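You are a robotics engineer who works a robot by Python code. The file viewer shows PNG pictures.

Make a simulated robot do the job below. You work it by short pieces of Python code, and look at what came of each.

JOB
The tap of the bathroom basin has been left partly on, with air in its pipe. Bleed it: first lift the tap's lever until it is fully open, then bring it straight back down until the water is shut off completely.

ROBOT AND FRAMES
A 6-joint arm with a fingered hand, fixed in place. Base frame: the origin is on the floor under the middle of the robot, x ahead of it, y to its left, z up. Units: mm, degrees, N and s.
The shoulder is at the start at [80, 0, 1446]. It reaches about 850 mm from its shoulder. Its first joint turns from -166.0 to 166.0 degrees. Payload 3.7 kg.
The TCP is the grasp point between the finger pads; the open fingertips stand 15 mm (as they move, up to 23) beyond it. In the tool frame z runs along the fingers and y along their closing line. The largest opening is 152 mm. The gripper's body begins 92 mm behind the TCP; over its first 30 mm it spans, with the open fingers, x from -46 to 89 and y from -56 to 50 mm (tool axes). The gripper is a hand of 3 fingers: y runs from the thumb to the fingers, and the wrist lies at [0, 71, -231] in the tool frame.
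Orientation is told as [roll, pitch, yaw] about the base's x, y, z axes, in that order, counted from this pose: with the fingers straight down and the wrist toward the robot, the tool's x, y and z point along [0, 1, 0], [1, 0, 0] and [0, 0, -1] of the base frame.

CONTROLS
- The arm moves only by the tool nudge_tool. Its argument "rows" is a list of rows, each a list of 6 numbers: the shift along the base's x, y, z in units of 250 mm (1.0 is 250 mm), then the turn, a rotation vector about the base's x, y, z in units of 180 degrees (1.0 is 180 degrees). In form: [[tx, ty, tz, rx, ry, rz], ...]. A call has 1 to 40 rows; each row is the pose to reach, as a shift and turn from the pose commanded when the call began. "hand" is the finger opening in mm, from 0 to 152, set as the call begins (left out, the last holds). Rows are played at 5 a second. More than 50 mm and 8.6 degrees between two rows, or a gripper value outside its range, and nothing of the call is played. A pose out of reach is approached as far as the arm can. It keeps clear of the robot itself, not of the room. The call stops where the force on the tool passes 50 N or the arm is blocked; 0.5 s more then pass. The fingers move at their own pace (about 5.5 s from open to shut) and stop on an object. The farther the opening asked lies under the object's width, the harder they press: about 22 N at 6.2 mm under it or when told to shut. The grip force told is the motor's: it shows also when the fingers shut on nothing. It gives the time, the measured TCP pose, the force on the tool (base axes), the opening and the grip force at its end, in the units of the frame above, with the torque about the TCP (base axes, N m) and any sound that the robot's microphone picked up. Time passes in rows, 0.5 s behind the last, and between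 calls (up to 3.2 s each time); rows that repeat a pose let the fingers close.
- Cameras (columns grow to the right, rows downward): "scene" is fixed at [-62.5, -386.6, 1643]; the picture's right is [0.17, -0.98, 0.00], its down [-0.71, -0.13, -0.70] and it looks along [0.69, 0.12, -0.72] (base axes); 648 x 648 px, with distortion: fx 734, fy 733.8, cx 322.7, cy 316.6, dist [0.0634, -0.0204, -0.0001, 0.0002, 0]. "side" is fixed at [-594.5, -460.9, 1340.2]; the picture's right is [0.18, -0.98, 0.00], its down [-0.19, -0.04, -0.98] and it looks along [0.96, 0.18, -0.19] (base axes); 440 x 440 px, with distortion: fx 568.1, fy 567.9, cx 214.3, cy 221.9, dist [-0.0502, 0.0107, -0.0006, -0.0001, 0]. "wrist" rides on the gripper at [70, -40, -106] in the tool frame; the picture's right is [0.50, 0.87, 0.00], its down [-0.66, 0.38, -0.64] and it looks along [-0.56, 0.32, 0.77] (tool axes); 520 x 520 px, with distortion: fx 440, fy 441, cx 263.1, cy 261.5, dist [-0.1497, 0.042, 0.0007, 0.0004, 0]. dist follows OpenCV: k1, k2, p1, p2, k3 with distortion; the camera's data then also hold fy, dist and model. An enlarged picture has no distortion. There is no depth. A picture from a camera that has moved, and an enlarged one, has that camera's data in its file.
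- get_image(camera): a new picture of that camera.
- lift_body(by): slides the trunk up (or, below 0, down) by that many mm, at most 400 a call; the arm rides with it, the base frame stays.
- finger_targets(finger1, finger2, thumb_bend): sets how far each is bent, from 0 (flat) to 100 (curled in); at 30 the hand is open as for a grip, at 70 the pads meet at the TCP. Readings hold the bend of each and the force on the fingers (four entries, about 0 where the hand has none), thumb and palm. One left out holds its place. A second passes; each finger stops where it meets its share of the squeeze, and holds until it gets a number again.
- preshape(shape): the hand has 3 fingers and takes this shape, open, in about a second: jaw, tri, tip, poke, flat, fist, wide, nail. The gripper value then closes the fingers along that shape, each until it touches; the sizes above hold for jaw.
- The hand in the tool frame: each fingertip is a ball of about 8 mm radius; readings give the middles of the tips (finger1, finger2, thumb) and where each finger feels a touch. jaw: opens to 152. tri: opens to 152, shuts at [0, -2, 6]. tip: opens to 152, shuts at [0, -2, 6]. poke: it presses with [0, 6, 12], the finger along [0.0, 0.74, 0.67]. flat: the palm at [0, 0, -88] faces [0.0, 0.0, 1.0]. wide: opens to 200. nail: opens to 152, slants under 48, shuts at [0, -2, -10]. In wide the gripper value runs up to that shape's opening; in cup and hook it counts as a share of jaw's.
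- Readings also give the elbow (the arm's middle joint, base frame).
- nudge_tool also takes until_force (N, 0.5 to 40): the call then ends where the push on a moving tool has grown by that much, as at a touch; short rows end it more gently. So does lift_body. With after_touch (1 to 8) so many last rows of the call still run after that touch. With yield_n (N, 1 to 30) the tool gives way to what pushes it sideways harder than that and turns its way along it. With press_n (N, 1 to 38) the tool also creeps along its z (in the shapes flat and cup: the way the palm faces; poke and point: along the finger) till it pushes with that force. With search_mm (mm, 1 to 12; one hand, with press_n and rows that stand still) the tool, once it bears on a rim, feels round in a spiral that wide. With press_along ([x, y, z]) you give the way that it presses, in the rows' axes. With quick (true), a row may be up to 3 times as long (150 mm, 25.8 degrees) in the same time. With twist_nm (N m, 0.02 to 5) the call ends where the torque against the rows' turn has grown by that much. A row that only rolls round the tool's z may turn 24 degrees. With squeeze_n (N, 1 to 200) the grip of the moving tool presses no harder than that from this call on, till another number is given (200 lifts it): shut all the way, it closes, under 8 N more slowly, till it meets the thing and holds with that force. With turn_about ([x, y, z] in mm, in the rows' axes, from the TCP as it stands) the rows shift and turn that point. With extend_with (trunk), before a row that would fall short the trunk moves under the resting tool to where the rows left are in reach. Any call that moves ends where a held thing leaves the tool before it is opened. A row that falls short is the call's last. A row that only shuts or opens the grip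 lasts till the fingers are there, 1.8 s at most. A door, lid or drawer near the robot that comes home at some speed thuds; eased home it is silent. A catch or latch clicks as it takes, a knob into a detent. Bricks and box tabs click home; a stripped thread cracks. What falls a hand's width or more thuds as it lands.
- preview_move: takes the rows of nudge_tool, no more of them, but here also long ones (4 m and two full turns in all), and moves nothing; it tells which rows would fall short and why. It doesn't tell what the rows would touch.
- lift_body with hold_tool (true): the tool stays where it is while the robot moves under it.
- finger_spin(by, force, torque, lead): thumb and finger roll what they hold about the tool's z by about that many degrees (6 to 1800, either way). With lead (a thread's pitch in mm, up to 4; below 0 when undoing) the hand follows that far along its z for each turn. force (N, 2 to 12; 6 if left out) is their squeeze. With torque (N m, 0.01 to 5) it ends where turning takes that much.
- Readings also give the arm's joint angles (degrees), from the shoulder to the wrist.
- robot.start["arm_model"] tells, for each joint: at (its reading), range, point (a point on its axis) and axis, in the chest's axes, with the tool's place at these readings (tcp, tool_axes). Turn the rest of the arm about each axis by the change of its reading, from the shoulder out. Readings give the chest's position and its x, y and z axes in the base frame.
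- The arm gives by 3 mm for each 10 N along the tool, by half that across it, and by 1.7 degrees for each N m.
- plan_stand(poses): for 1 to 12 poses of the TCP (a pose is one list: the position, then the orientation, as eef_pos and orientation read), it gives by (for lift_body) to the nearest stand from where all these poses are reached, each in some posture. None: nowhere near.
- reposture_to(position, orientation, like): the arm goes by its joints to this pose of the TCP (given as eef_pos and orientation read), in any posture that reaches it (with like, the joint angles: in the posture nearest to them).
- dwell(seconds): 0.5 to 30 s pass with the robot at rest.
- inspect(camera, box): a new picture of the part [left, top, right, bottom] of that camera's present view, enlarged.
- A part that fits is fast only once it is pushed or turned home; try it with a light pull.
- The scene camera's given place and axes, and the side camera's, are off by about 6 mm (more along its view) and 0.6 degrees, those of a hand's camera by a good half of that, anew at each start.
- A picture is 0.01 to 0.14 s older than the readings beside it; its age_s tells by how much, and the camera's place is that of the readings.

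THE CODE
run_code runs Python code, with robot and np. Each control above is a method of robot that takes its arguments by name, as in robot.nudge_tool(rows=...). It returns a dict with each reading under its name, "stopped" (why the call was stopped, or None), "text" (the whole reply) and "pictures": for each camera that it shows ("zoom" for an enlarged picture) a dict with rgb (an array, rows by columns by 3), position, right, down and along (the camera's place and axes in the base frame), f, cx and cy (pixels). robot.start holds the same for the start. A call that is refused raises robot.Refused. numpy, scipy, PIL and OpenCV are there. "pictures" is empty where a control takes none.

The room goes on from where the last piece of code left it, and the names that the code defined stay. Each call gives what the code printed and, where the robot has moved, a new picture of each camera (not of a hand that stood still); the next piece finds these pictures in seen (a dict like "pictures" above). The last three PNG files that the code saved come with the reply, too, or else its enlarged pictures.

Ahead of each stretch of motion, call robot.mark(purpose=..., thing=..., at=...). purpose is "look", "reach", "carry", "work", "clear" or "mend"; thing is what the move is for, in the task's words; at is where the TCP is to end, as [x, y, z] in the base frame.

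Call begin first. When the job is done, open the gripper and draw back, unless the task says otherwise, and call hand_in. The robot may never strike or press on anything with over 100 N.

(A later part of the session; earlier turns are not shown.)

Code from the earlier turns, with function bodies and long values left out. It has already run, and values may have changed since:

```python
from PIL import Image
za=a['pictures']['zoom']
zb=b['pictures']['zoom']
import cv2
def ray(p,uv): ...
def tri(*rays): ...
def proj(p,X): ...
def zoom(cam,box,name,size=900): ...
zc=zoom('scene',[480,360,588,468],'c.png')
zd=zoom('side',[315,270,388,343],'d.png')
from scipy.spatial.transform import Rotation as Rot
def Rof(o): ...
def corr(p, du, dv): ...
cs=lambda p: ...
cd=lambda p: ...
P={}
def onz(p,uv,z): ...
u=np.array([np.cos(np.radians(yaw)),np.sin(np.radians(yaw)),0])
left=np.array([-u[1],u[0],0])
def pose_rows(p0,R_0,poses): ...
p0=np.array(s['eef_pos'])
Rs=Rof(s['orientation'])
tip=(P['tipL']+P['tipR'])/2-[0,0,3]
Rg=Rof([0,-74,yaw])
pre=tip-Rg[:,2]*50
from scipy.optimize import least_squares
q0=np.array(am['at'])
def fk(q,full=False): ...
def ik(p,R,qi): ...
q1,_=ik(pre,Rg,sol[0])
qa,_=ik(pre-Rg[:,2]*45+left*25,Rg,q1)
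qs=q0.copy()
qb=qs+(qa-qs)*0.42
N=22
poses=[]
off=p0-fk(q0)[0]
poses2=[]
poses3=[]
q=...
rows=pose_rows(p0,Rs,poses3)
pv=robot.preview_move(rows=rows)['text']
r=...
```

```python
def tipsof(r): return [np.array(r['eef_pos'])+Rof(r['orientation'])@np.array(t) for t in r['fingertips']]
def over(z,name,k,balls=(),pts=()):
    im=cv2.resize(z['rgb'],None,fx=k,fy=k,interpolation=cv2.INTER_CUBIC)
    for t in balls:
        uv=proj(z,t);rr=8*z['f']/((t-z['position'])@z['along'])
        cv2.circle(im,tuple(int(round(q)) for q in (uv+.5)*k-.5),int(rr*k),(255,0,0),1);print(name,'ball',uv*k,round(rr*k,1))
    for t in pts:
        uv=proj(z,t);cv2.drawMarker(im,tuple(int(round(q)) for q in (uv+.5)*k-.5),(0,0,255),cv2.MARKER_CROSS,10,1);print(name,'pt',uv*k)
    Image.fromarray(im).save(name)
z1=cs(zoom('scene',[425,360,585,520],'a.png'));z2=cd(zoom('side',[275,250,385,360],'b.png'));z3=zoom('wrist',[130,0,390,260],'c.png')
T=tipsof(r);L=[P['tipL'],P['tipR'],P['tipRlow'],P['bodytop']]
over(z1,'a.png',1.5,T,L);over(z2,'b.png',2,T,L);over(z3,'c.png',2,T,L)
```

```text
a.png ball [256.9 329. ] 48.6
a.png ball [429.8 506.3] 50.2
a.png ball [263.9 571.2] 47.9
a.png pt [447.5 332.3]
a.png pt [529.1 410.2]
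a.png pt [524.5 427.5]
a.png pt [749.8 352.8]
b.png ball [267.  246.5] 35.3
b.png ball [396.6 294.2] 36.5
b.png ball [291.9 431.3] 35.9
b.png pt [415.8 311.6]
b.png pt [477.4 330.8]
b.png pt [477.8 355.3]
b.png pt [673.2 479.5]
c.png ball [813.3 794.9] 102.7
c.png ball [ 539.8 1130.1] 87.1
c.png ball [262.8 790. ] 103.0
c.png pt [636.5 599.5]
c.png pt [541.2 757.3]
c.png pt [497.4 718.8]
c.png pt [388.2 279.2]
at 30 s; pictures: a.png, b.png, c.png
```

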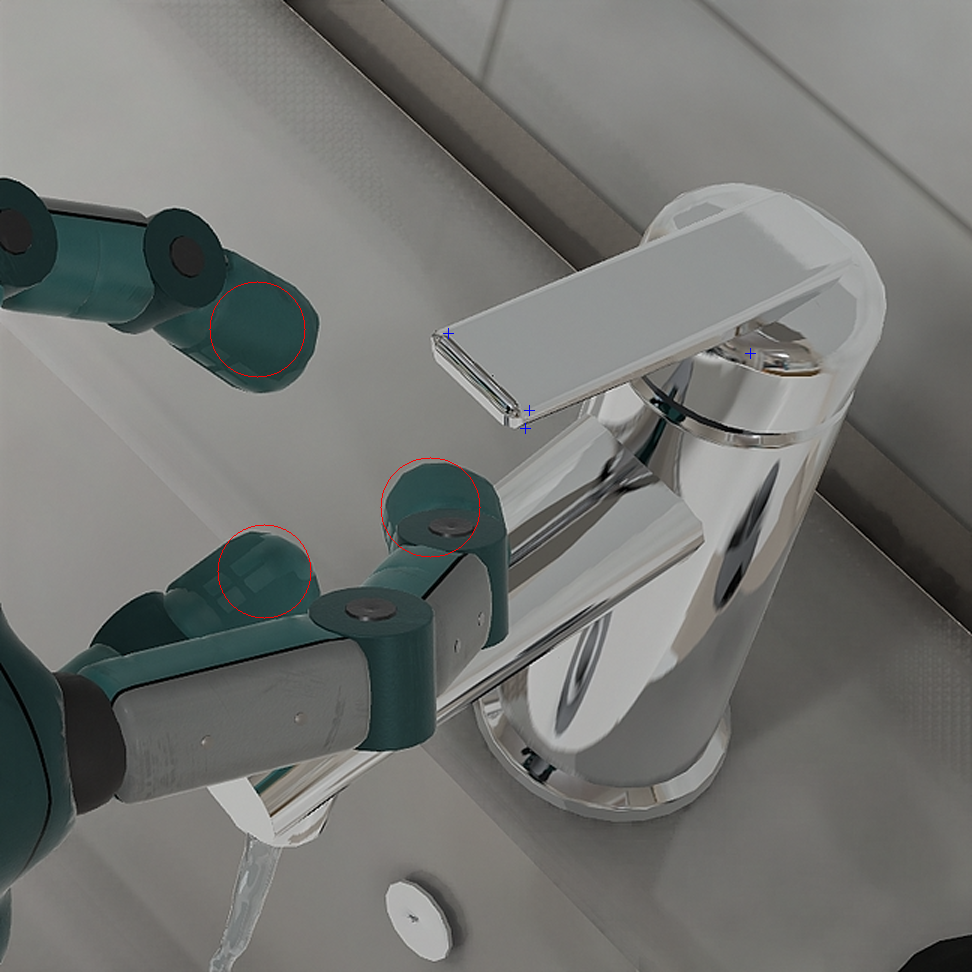

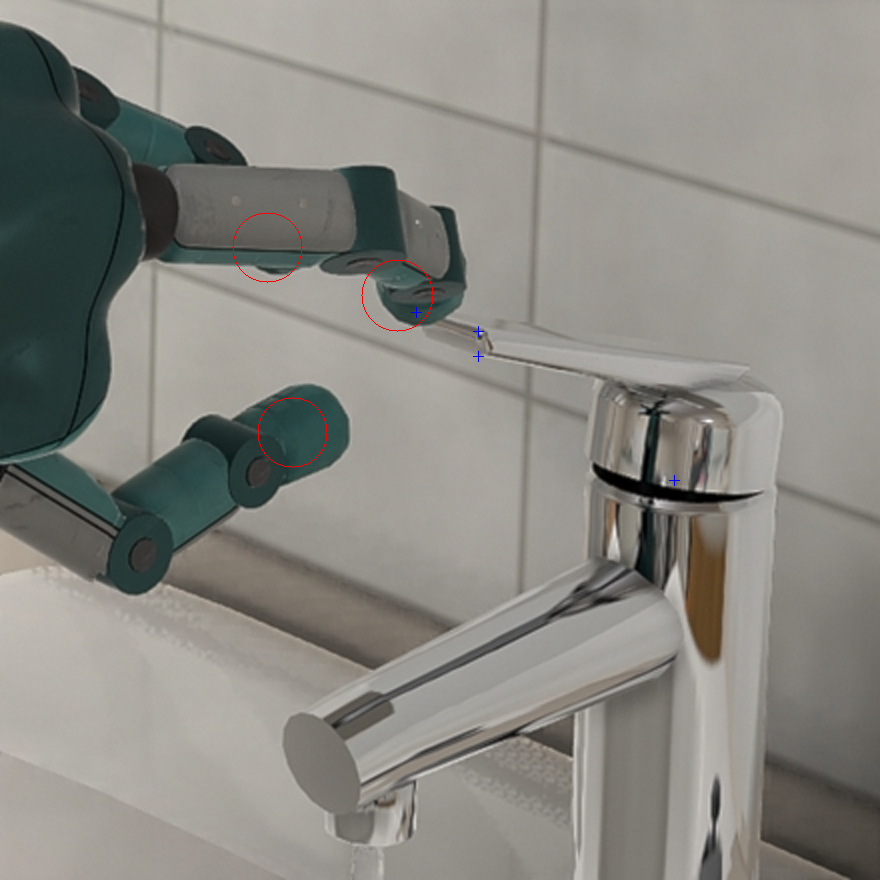

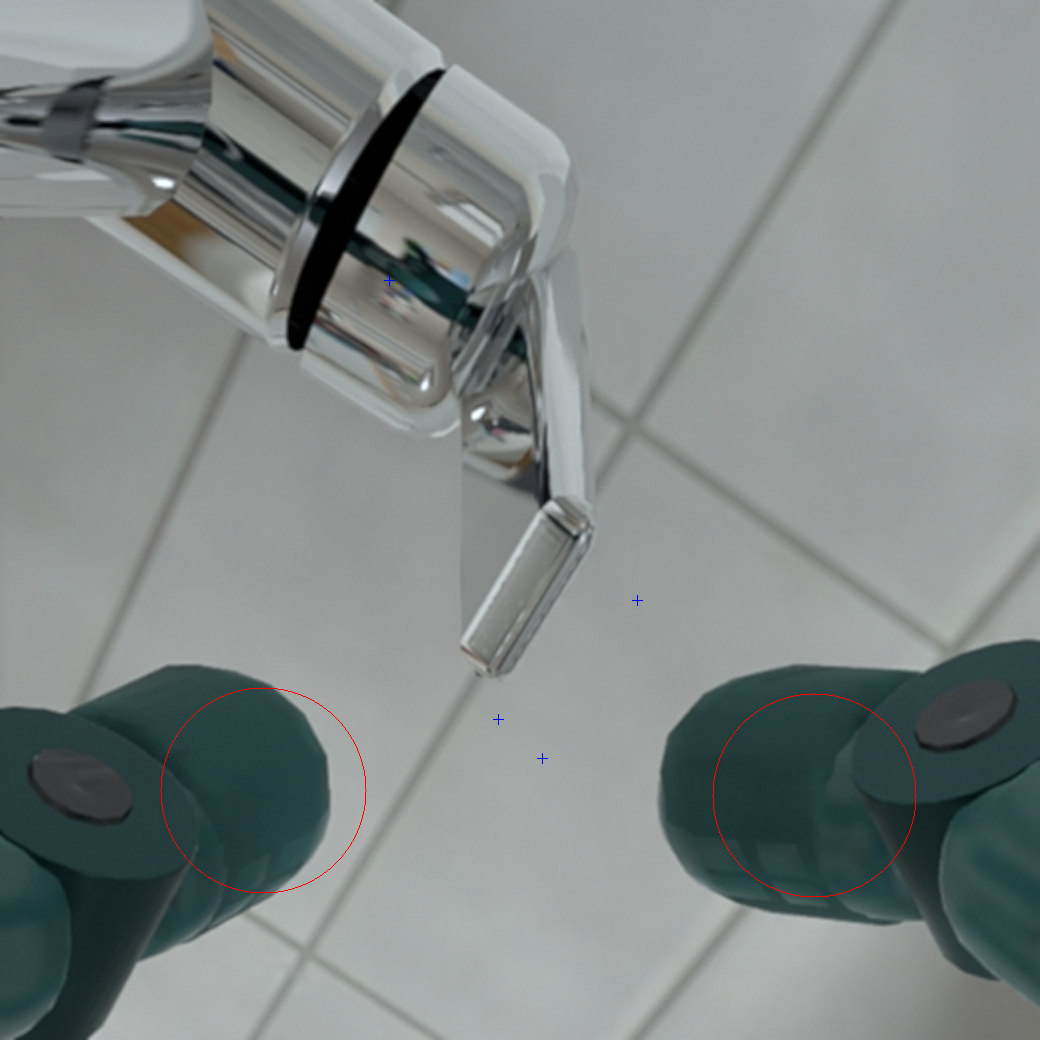

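```python
c1_=lambda p:corr(cs(p),6/1.5/z1['f']/1.08,10/1.5/z1['f']/1.05)
c2_=lambda p:corr(cd(p),17/2/z2['f']/1.04,-7/2/z2['f'])
c3_=lambda p:corr(p,-41/2/z3['f'],-8/2/z3['f'])
Z3=c3_(z3)
Q={}
for n,ua,ub,uc in [('tipL',(101,328),(160/2,228/2),(592/2,520/2)),('tipR',(184,405),(250/2,257/2),(503/2,677/2)),('tipRlow',(178,422),(248/2,294/2),(461/2,654/2)),('tipLlow',(97,346),(158/2,262/2),(552/2,498/2))]:
    Q[n],e=tri(ray(c1_(zc),ua),ray(c2_(zd),ub),ray(Z3,uc));print(n,Q[n],e,'fixed only',tri(ray(c1_(zc),ua),ray(c2_(zd),ub)))
for n,ua,ub in [('spout',(97,515),(85,294)),('base',(364,465),(261,397)),('bodytop',(462,208),(272,146))]:
    Q[n],e=tri(ray(c1_(za),ua),ray(c2_(zb),ub));print(n,Q[n],e,proj(Z3,Q[n])*2)
print(tri(ray(c1_(za),(462,208)),ray(c2_(zb),(272,146)),ray(Z3,(360/2,200/2))))
tip2=sum(Q[k] for k in('tipL','tipR','tipRlow','tipLlow'))/4
Rn=Rof(r['orientation']);print(tip2,'in tool',Rn.T@(tip2-r['eef_pos']))
d=Q['bodytop']-tip2;print(d@u,d@left,d[2])
```

```text
tipL [ 425.2 -482.  1021.7] [0.4, 0.7, 0.4] fixed only (array([ 424.1, -481.9, 1022.7]), [0.4, 0.4])
tipR [ 411.2 -495.6 1022.4] [0.8, 0.6, 0.5] fixed only (array([ 409.4, -495.5, 1023.6]), [0.0, 0.0])
tipRlow [ 410.9 -495.5 1017.2] [0.4, 0.1, 0.3] fixed only (array([ 410.2, -495.5, 1017.4]), [0.1, 0.1])
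tipLlow [ 424.6 -481.9 1017. ] [0.2, 0.3, 0.1] fixed only (array([ 424.3, -481.9, 1017.2]), [0.2, 0.2])
spout [ 391.8 -461.6  923.6] [0.9, 0.9] [-645.4   -3.7]
base [ 471.8 -544.9  844.5] [1.1, 1.1] [-475.1 -380.3]
bodytop [ 470.7 -545.1  969.7] [0.1, 0.1] [345.9 223.4]
(array([ 473.4, -545.2,  968.7]), [1.5, 0.2, 1.5])
[ 418.  -488.7 1019.6] in tool [ 7.1 -1.1 52. ]
77.16861905092517 -1.2557619572014682 -49.90148107633502
at 30 s; pictures: none, as the robot has not moved
```

```python
piv=np.array([472.3,-545.1,972.])
G=tip2+Rg[:,2]*9+Rg[:,1]*3.2
pm=np.array(r['eef_pos']);d=G-pm
dz=Rg[:,2]*(d@Rg[:,2]);dl=d-dz
rows=[]
for i in range(1,8):
    w=i/7;w=3*w*w-2*w**3
    rows.append([float(x) for x in (dz*w+dl*min(1,w*1.8))/250]+[0,0,0])
robot.mark(purpose='reach',thing="tap's lever",at=[float(x) for x in G])
r=robot.nudge_tool(rows=rows,hand=26,until_force=5);print(G,r['text'])
z1=c1_(zoom('scene',[440,360,600,520],'a.png'));z2=c2_(zoom('side',[285,255,395,365],'b.png'));z3=c3_(zoom('wrist',[130,50,390,310],'c.png'))
T=tipsof(r);L=[Q[k] for k in('tipL','tipR','tipRlow','tipLlow')]
over(z1,'a.png',1.5,T,L);over(z2,'b.png',2,T,L);over(z3,'c.png',2,T,L)
```

```text
[ 424.6 -495.6 1020.2] t: 32.9
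eef_pos: [426.3, -495.0, 1019.1]
orientation: [-0.4, -73.8, -45.9]
wrist_force: [0.0, -0.3, -0.1]
moment: [-0.02, -0.01, -0.02]
width: 26.6
finger_force: 0.1
shape: jaw
bend: [64.0, 63.0, 63.0]
finger forces: [0.1, 0.1, 0.0, 0.0, 0.1, 0.1]
fingertips: [[17.5, 10.3, 6.0], [-18.2, 10.4, 5.6], [0.1, -21.9, 5.6]]
joint angles: [59.5, 18.7, 0.0, 82.6, 7.8, -68.4, -14.0]
elbow: [153.7, -121.9, 1136.1]
joints allow a turn about the tool's z of: [180.0, -150.0]
trunk travel left (down, up): [-806.0, 34.0]
chest position: [-0.9, -0.5, 1445.9]
chest axes: [[1.0, 0.0, -0.0001], [0.0, 1.0, 0.0002], [0.0001, -0.0002, 1.0]]
a.png ball [396.8 226.8] 46.2
a.png ball [543.  366.4] 47.5
a.png ball [396.  424.9] 45.7
a.png pt [347.8 331. ]
a.png pt [429.  405.9]
a.png pt [423.1 425.6]
a.png pt [343.  350.3]
b.png ball [373.6 227.3] 34.0
b.png ball [484.2 264.9] 34.9
b.png ball [393.1 379.6] 34.4
b.png pt [342.4 273.4]
b.png pt [403.9 292.3]
b.png pt [402.7 314.5]
b.png pt [341.6 293.8]
c.png ball [726.8 618.2] 102.3
c.png ball [498.3 914.5] 89.2
c.png ball [255.2 608.2] 103.9
c.png pt [555.5 775.4]
c.png pt [432.4 950.2]
c.png pt [374.1 918.1]
c.png pt [496.1 744.9]
at 33 s; pictures: scene, wrist, side, a.png, b.png, c.png
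```

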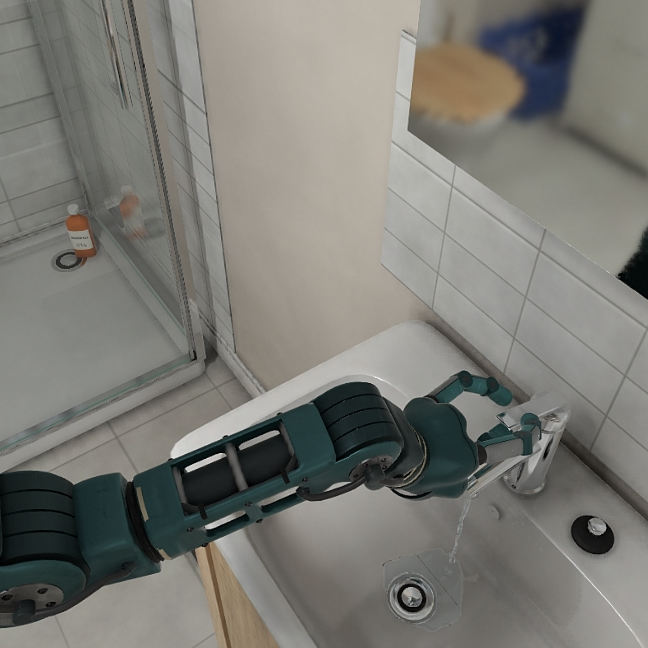

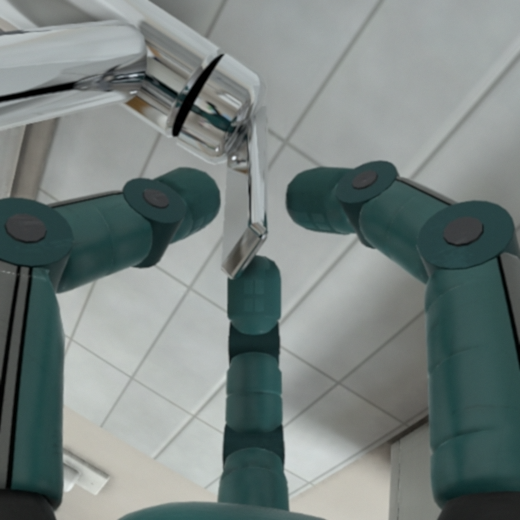

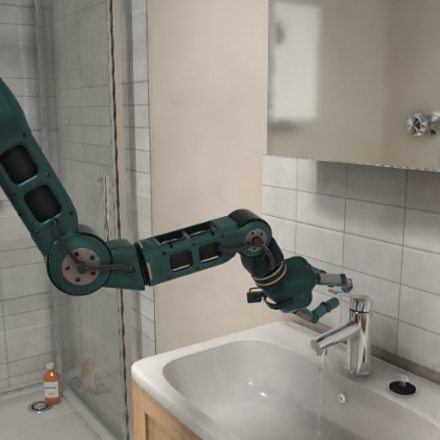

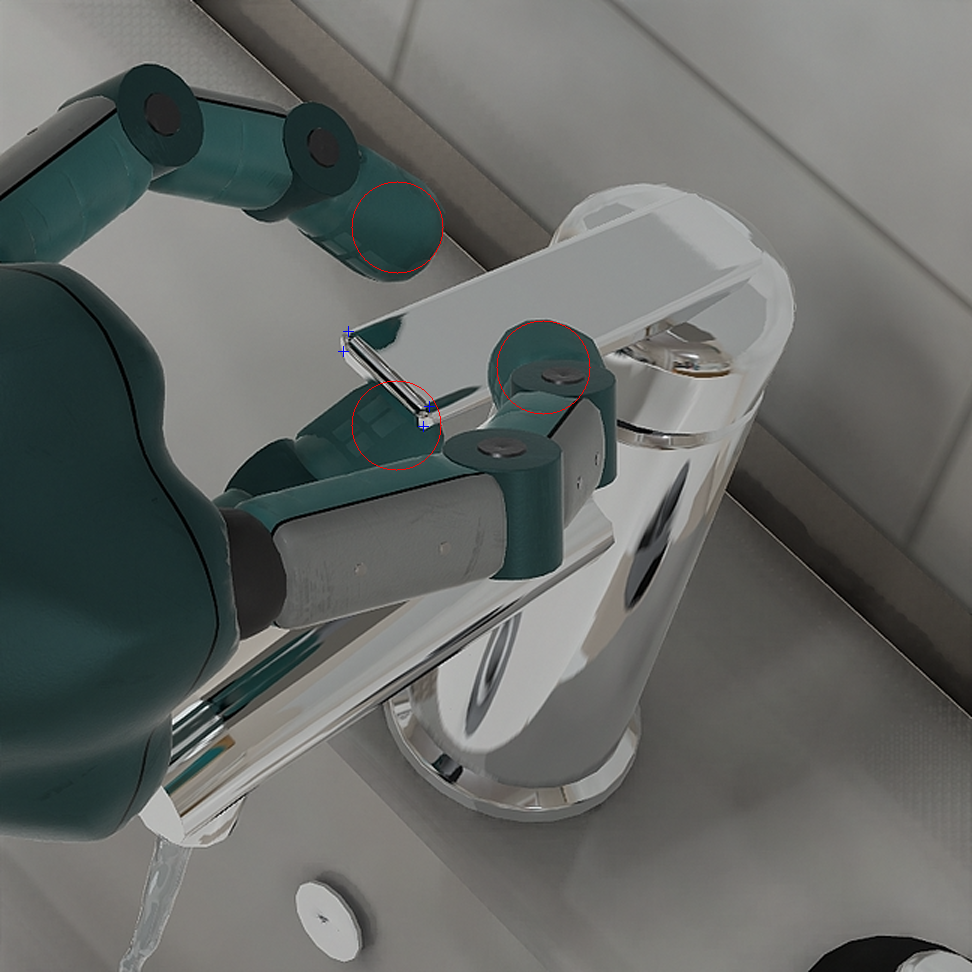

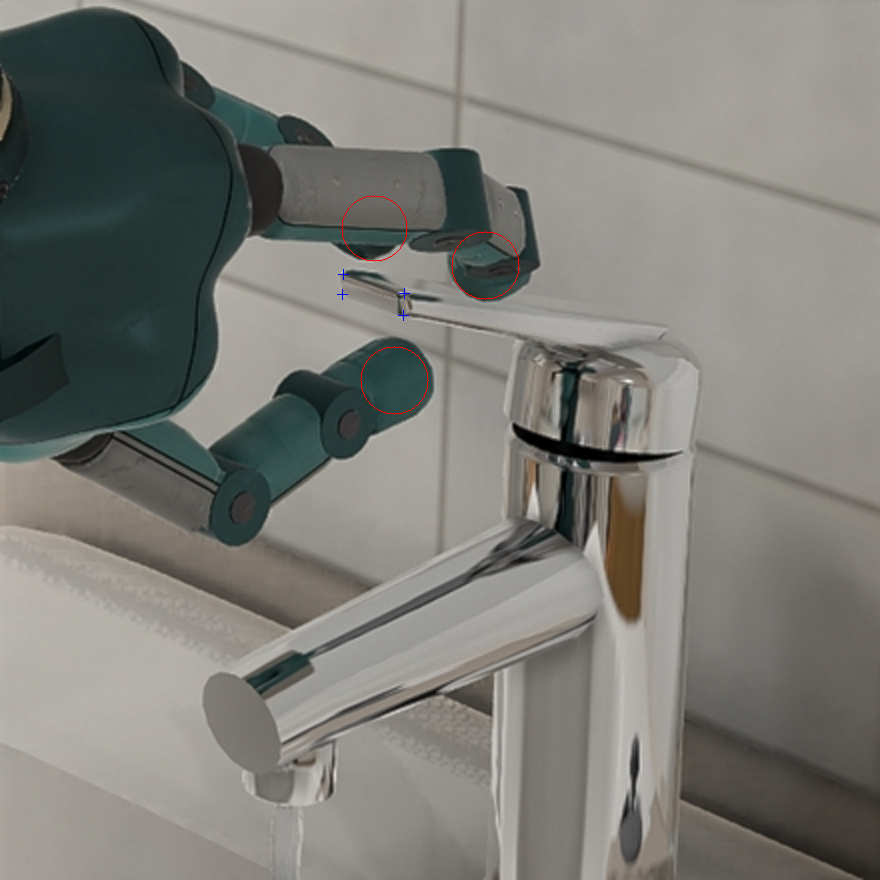

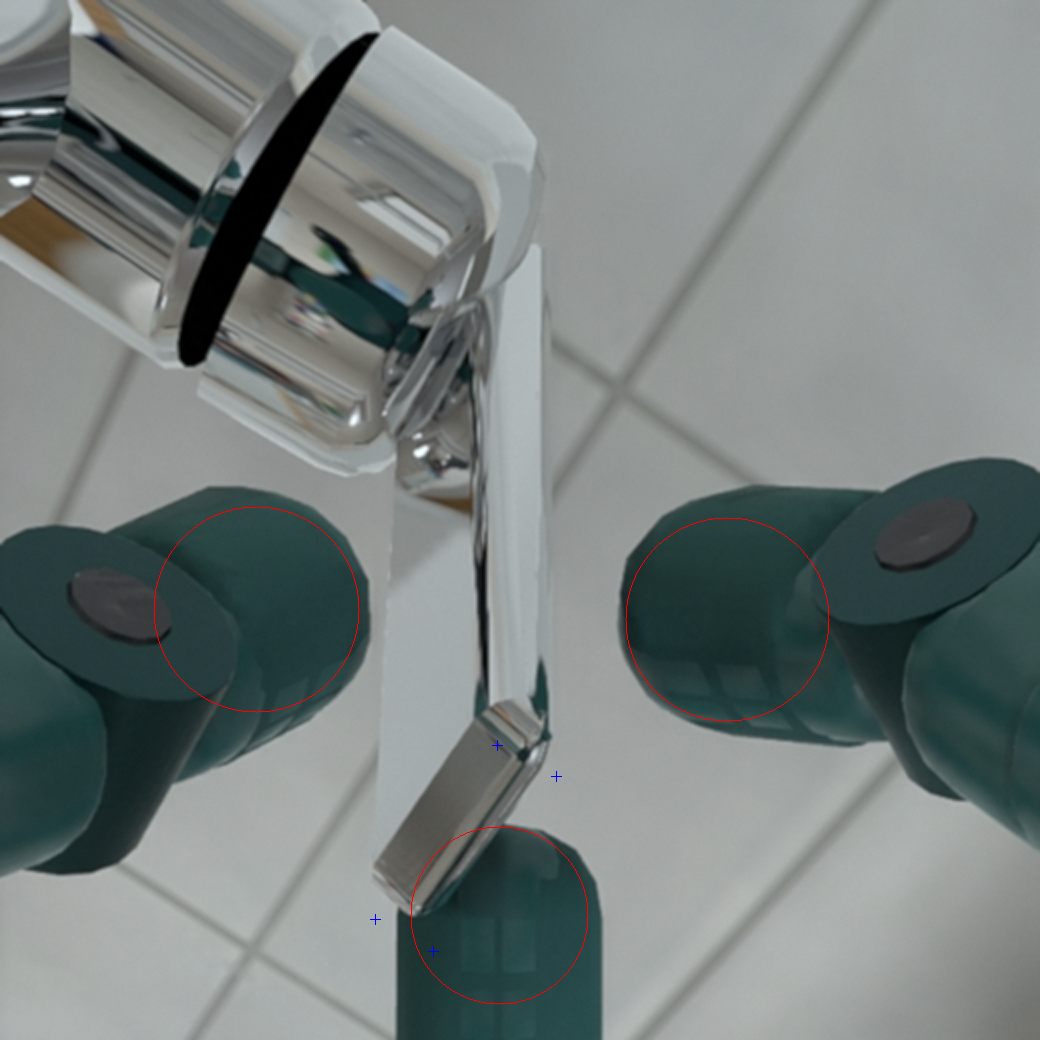

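```python
r=robot.nudge_tool(rows=[[0,0,0,0,0,0]],hand=0,squeeze_n=16);print(r['text'])
z1=c1_(zoom('scene',[440,360,600,520],'a.png'));z2=c2_(zoom('side',[285,255,395,365],'b.png'));z3=c3_(zoom('wrist',[130,50,390,310],'c.png'))
over(z1,'a.png',1,(),L);over(z2,'b.png',2,(),L);over(z3,'c.png',1.5,(),L)
```

```text
t: 38.1
eef_pos: [426.3, -495.3, 1019.4]
orientation: [-0.4, -73.8, -45.9]
wrist_force: [1.3, -0.8, 0.5]
mean force: [0.29, -0.2, 0.38]
moment: [0.03, -0.01, 0.0]
width: 12.4
finger_force: 15.7
shape: jaw
bend: [71.0, 71.0, 66.0]
finger forces: [11.2, 11.0, 0.0, 0.0, 16.9, 0.1]
fingertips: [[6.6, 3.3, 2.4], [-6.5, 4.2, 2.6], [0.1, -13.5, 6.0]]
touch: [[4.8, -1.3, 4.1], [-4.8, -1.0, 4.0], [-0.2, -9.3, 6.0]]
joint angles: [59.5, 18.7, 0.0, 82.6, 7.8, -68.5, -14.0]
elbow: [152.4, -125.4, 1132.3]
joints allow a turn about the tool's z of: [180.0, -150.0]
trunk travel left (down, up): [-806.0, 34.0]
chest position: [-0.9, -0.6, 1445.9]
chest axes: [[1.0, 0.0, -0.0001], [0.0, 1.0, 0.0002], [0.0001, -0.0002, 1.0]]
a.png pt [231.9 220.7]
a.png pt [286.  270.6]
a.png pt [282.1 283.8]
a.png pt [228.7 233.5]
b.png pt [342.5 273.4]
b.png pt [403.9 292.3]
b.png pt [402.7 314.5]
b.png pt [341.6 293.8]
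c.png pt [417.3 581.5]
c.png pt [324.9 712.7]
c.png pt [281.1 688.5]
c.png pt [372.7 558.6]
at 38 s; pictures: scene, wrist, side, a.png, b.png, c.png
```

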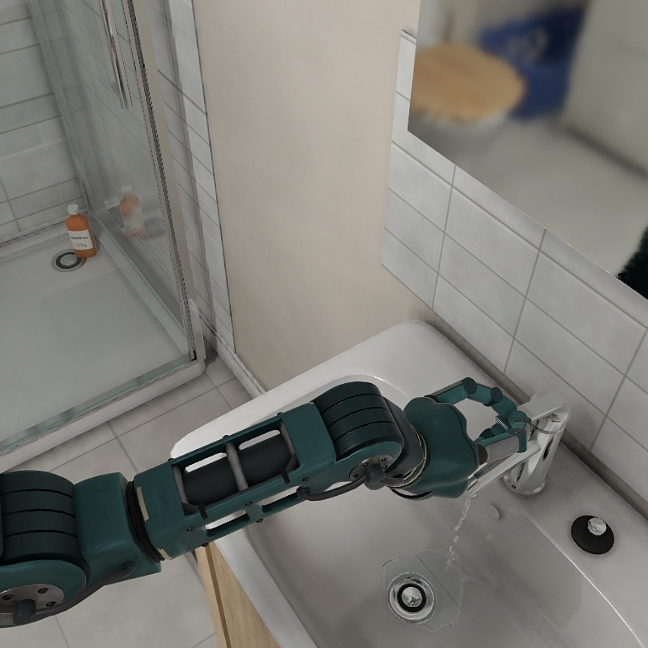

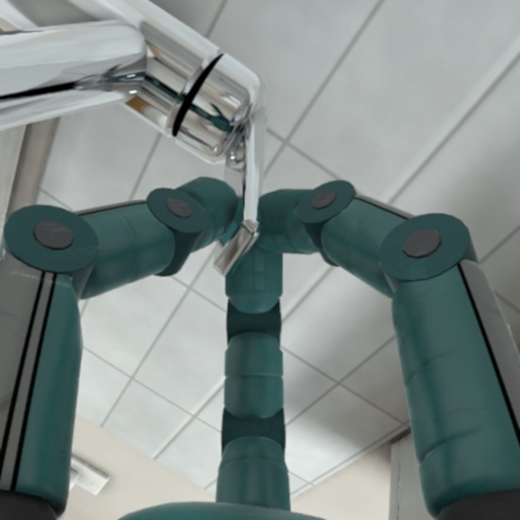

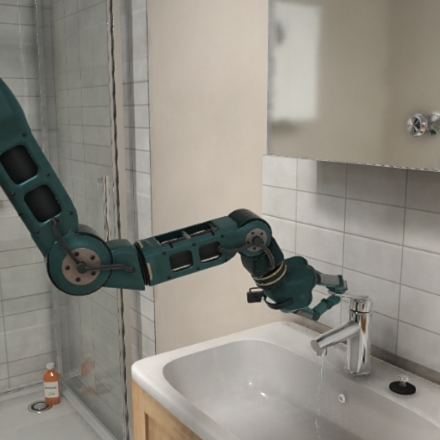

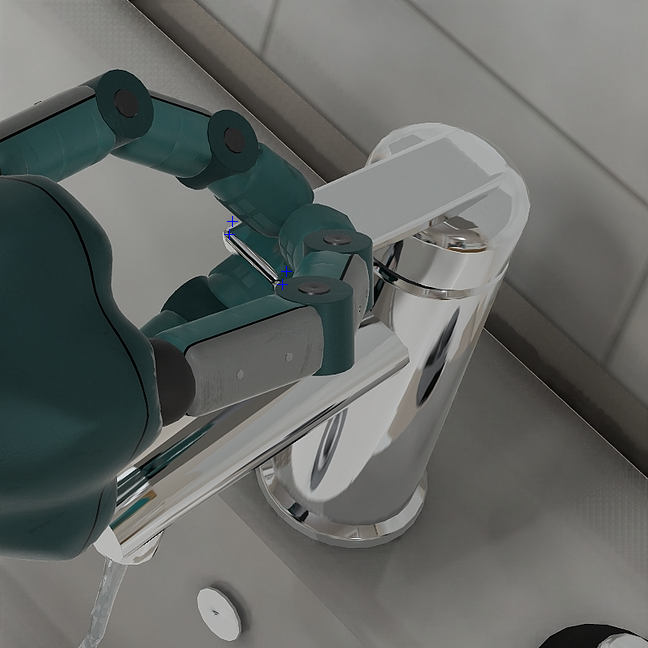

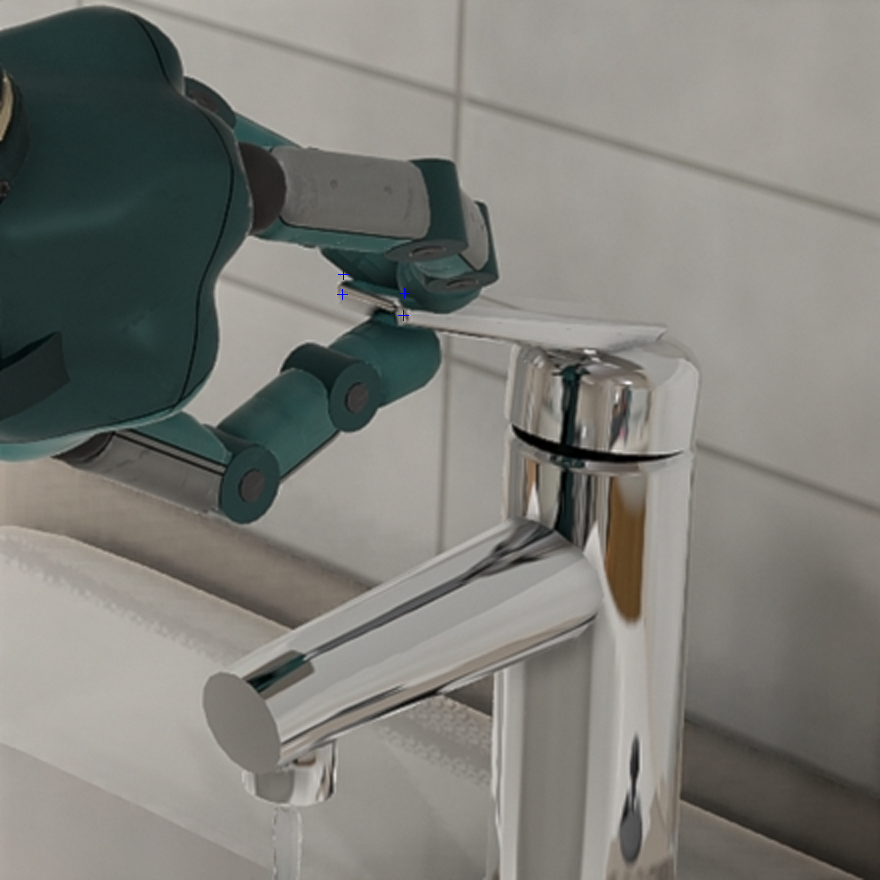

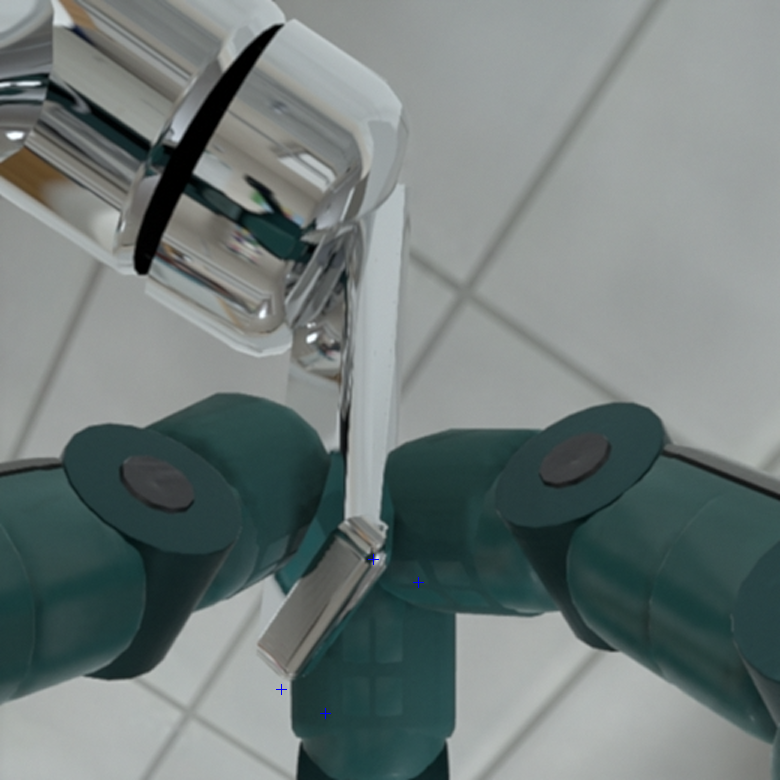

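```python
pG=np.array(r['eef_pos']);RG=Rof(r['orientation']);gl=np.array([0,-5,5.])
g0=pG+RG@gl
def arc(a,k=0.6):
    g=piv+Rot.from_rotvec(left*np.radians(a)).apply(g0-piv)
    R=Rot.from_rotvec(left*np.radians(a*k)).as_matrix()@RG
    return g-R@gl,R
def ang_of(r):
    g=np.array(r['eef_pos'])+Rof(r['orientation'])@gl
    f=lambda g:np.degrees(np.arctan2((g-piv)[2],-(g-piv)@u))
    return f(g)-f(g0),np.linalg.norm(g-piv)-np.linalg.norm(g0-piv),(g-g0)@left
fl=lambda rows:[[float(x) for x in row] for row in rows]
rows=fl(pose_rows(pG,RG,[arc(a) for a in np.arange(1.25,30.1,1.25)]))
robot.mark(purpose='work',thing="tap's lever: lift until fully open",at=[float(x) for x in arc(22)[0]])
r=robot.nudge_tool(rows=rows,until_force=10);print(r['text'],ang_of(r))
z1=c1_(zoom('scene',[440,340,600,500],'a.png'));z2=c2_(zoom('side',[285,255,395,365],'b.png'));z3=c3_(zoom('wrist',[80,50,340,310],'c.png'))
over(z2,'b.png',2,(),L);over(z3,'c.png',1.5)
```

```text
t: 42.6
eef_pos: [435.6, -506.4, 1038.7]
orientation: [-0.2, -60.9, -45.9]
wrist_force: [-0.7, 1.5, -1.2]
moment: [0.05, 0.07, 0.04]
width: 12.4
finger_force: 16.0
shape: jaw
bend: [71.0, 71.0, 66.0]
finger forces: [10.3, 11.4, 0.1, 0.0, 20.2, 0.0]
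fingertips: [[7.1, 3.9, 4.2], [-7.1, 4.0, 3.6], [0.5, -13.3, 5.1]]
touch: [[4.5, -1.6, 4.2], [-6.1, -0.6, 4.7], [0.6, -8.9, 5.7]]
joint angles: [58.1, 28.7, 0.0, 79.5, 4.2, -87.7, -11.4]
elbow: [183.2, -165.8, 1162.6]
joints allow a turn about the tool's z of: [190.0, -140.0]
trunk travel left (down, up): [-806.0, 34.0]
chest position: [-1.2, -0.2, 1446.0]
chest axes: [[1.0, 0.0, 0.0002], [0.0, 1.0, -0.0001], [-0.0002, 0.0001, 1.0]]
stopped in row 18: the force on the tool changed by as much as was asked; the commanded pose now lies on the row's line, as far along as the tool got (np.float64(16.746436208831945), np.float64(2.4850374354484472), np.float64(-1.005959054383785))
b.png pt [342.5 273.4]
b.png pt [403.9 292.3]
b.png pt [402.7 314.5]
b.png pt [341.6 293.8]
at 43 s; pictures: scene, wrist, side, a.png, b.png, c.png
```

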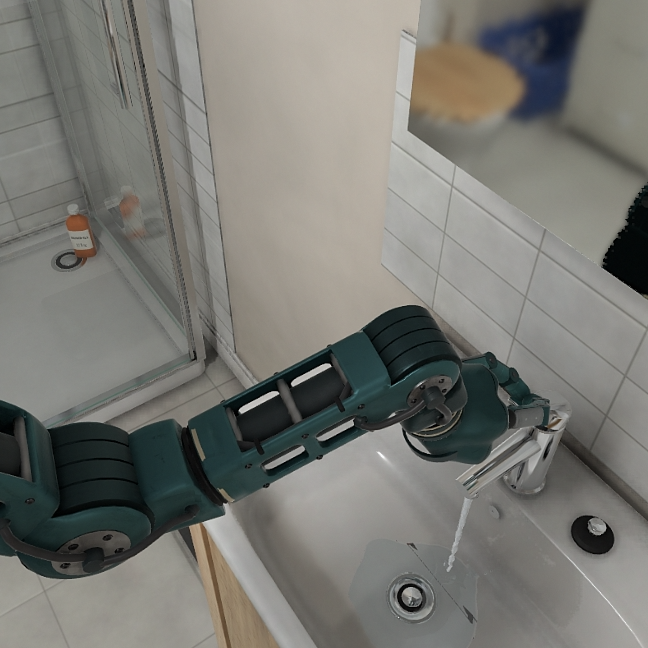

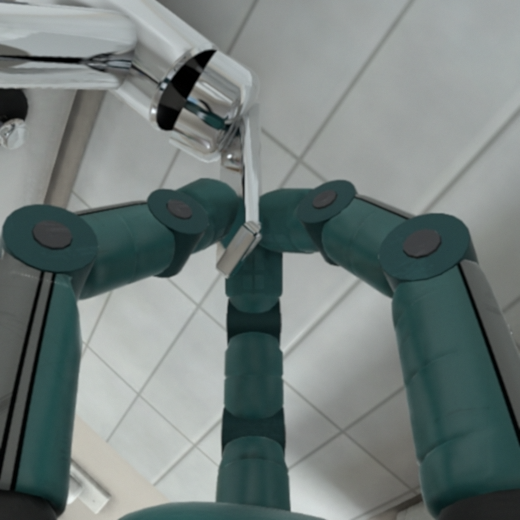

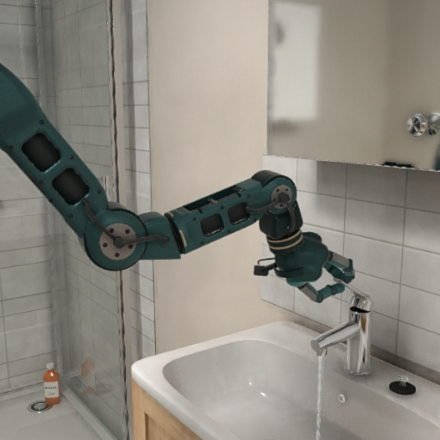

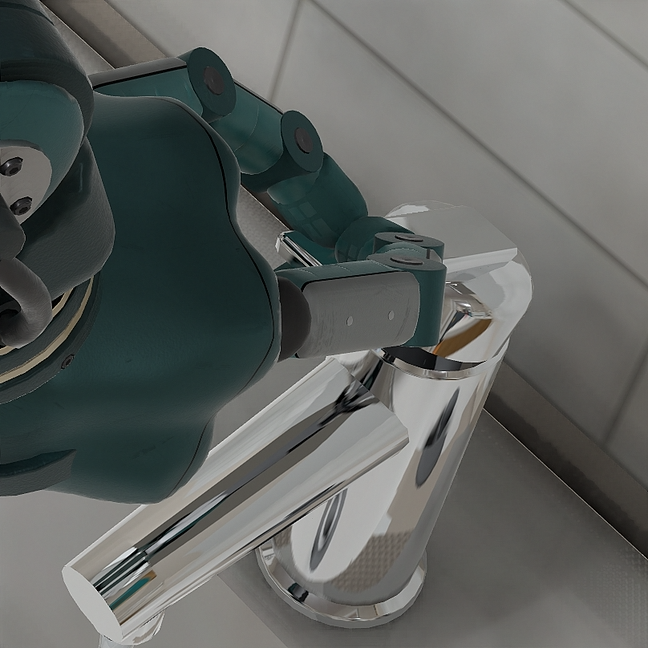

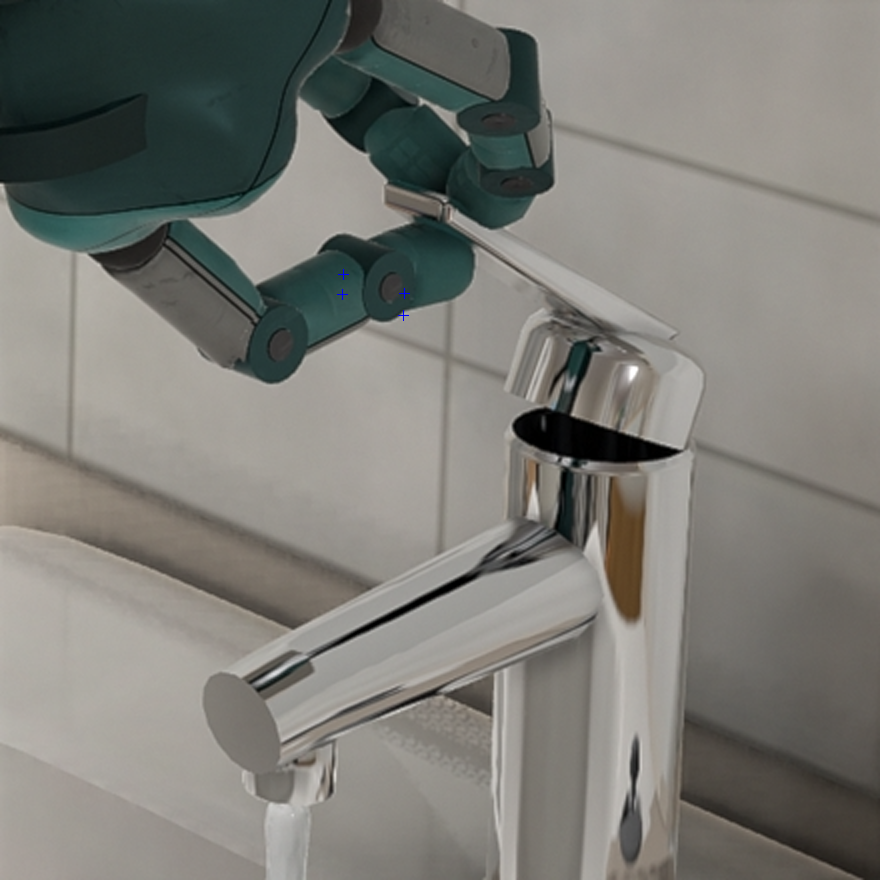

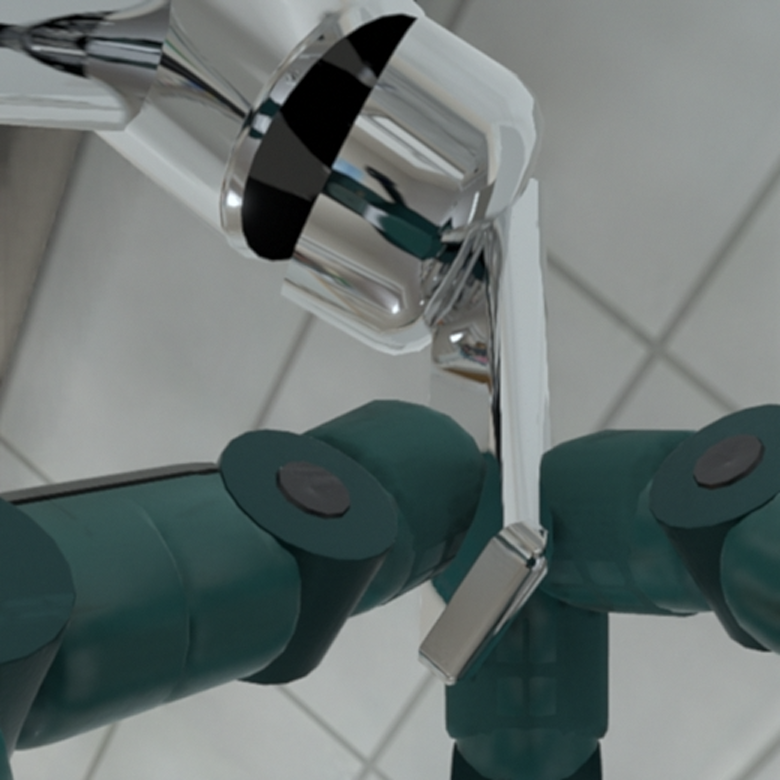

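```python
def lever_ang(z,uv,key='tipR'):
    f=lambda x:proj(z,piv+Rot.from_rotvec(left*np.radians(x[0])).apply(Q[key]-piv))-np.array(uv)
    o=least_squares(f,[10.]);return o.x,o.fun
print(lever_ang(z2,(444/2,198/2)),lever_ang(z2,(386/2,180/2),'tipL'),lever_ang(z1,(284,232),'tipL'))
X,e=tri(ray(z2,(386/2,180/2)),ray(z1,(284,232)));print(X,e,(X-Q['tipL'])@u,(X-Q['tipL'])@left,(X-Q['tipL'])[2])
B0,e0=tri(ray(c1_(zc),(512,256)),ray(c2_(zd),(650/2,313/2)));B1,e1=tri(ray(z1,(517,249)),ray(z2,(678/2,333/2)))
print(B0,B1,e0,e1)
for t_,b_ in((Q['tipL'],B0),(X,B1)):
    d=t_-b_;print('slope',np.degrees(np.arctan2(d[2],-d@u)),np.hypot(d[2],d@u))
```

```text
(array([14.6]), array([5.3, 3.8])) (array([15.]), array([4. , 2.9])) (array([14.2]), array([1.7, 1.5]))
[ 433.3 -491.4 1042.3] [0.2, 0.2] 12.415086121211962 -0.674536463597992 20.618549315018072
[ 473.5 -559.7  997.5] [ 477.8 -562.5  994.9] [0.6, 0.6] [0.2, 0.2]
slope 15.129503912402539 92.69910048123774
slope 30.051639489182904 94.80986953550338
at 43 s; pictures: none, as the robot has not moved
```

```python
def arc_from(r,angs,k):
    p=np.array(r['eef_pos']);R=Rof(r['orientation']);g=p+R@gl;out=[]
    for a in angs:
        Rn=Rot.from_rotvec(left*np.radians(a*k)).as_matrix()@R
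        out.append((piv+Rot.from_rotvec(left*np.radians(a)).apply(g-piv)-Rn@gl,Rn))
    return fl(pose_rows(p,R,out)),out
rows,out=arc_from(r,[0.75,1.5,2.2,2.2,2.2],0.6)
robot.mark(purpose='work',thing="tap's lever: lift until fully open",at=[float(x) for x in out[-1][0]])
zprev=z2
r=robot.nudge_tool(rows=rows);print(r['text'],ang_of(r))
z1=c1_(zoom('scene',[440,340,600,500],'a.png'));z2=c2_(zoom('side',[285,255,395,365],'b.png'));z3=c3_(zoom('wrist',[80,50,340,310],'c.png'))
over(z1,'a.png',1,(),[X,B1]);over(z2,'b.png',2,(),[X,B1]);over(z3,'c.png',1.5)
```

```text
t: 44.6
eef_pos: [435.9, -506.6, 1039.0]
orientation: [-0.3, -59.6, -45.9]
wrist_force: [-3.9, 3.2, -6.6]
mean force: [-3.29, 3.22, -6.5]
moment: [0.0, 0.07, 0.01]
width: 12.4
finger_force: 16.0
shape: jaw
bend: [71.0, 71.0, 66.0]
finger forces: [8.7, 9.4, 0.0, 0.1, 21.4, 0.1]
fingertips: [[7.1, 3.9, 4.2], [-7.1, 4.0, 3.6], [0.5, -13.3, 5.1]]
touch: [[5.0, -1.1, 4.4], [-5.2, -1.6, 3.9], [0.5, -9.2, 6.2]]
joint angles: [57.9, 29.5, 0.0, 79.0, 3.7, -89.2, -11.2]
elbow: [185.2, -167.0, 1167.5]
joints allow a turn about the tool's z of: [190.0, -150.0]
trunk travel left (down, up): [-806.0, 34.0]
chest position: [-1.1, -0.7, 1445.9]
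chest axes: [[1.0, 0.0, 0.0001], [0.0, 1.0, 0.0003], [-0.0001, -0.0003, 1.0]] (np.float64(16.97690359471199), np.float64(2.5531907314800435), np.float64(-0.9380855439911322))
a.png pt [283.2 232. ]
a.png pt [517.8 248.9]
b.png pt [386.6 180. ]
b.png pt [676.9 333.3]
at 45 s; pictures: scene, wrist, side, a.png, b.png, c.png
```

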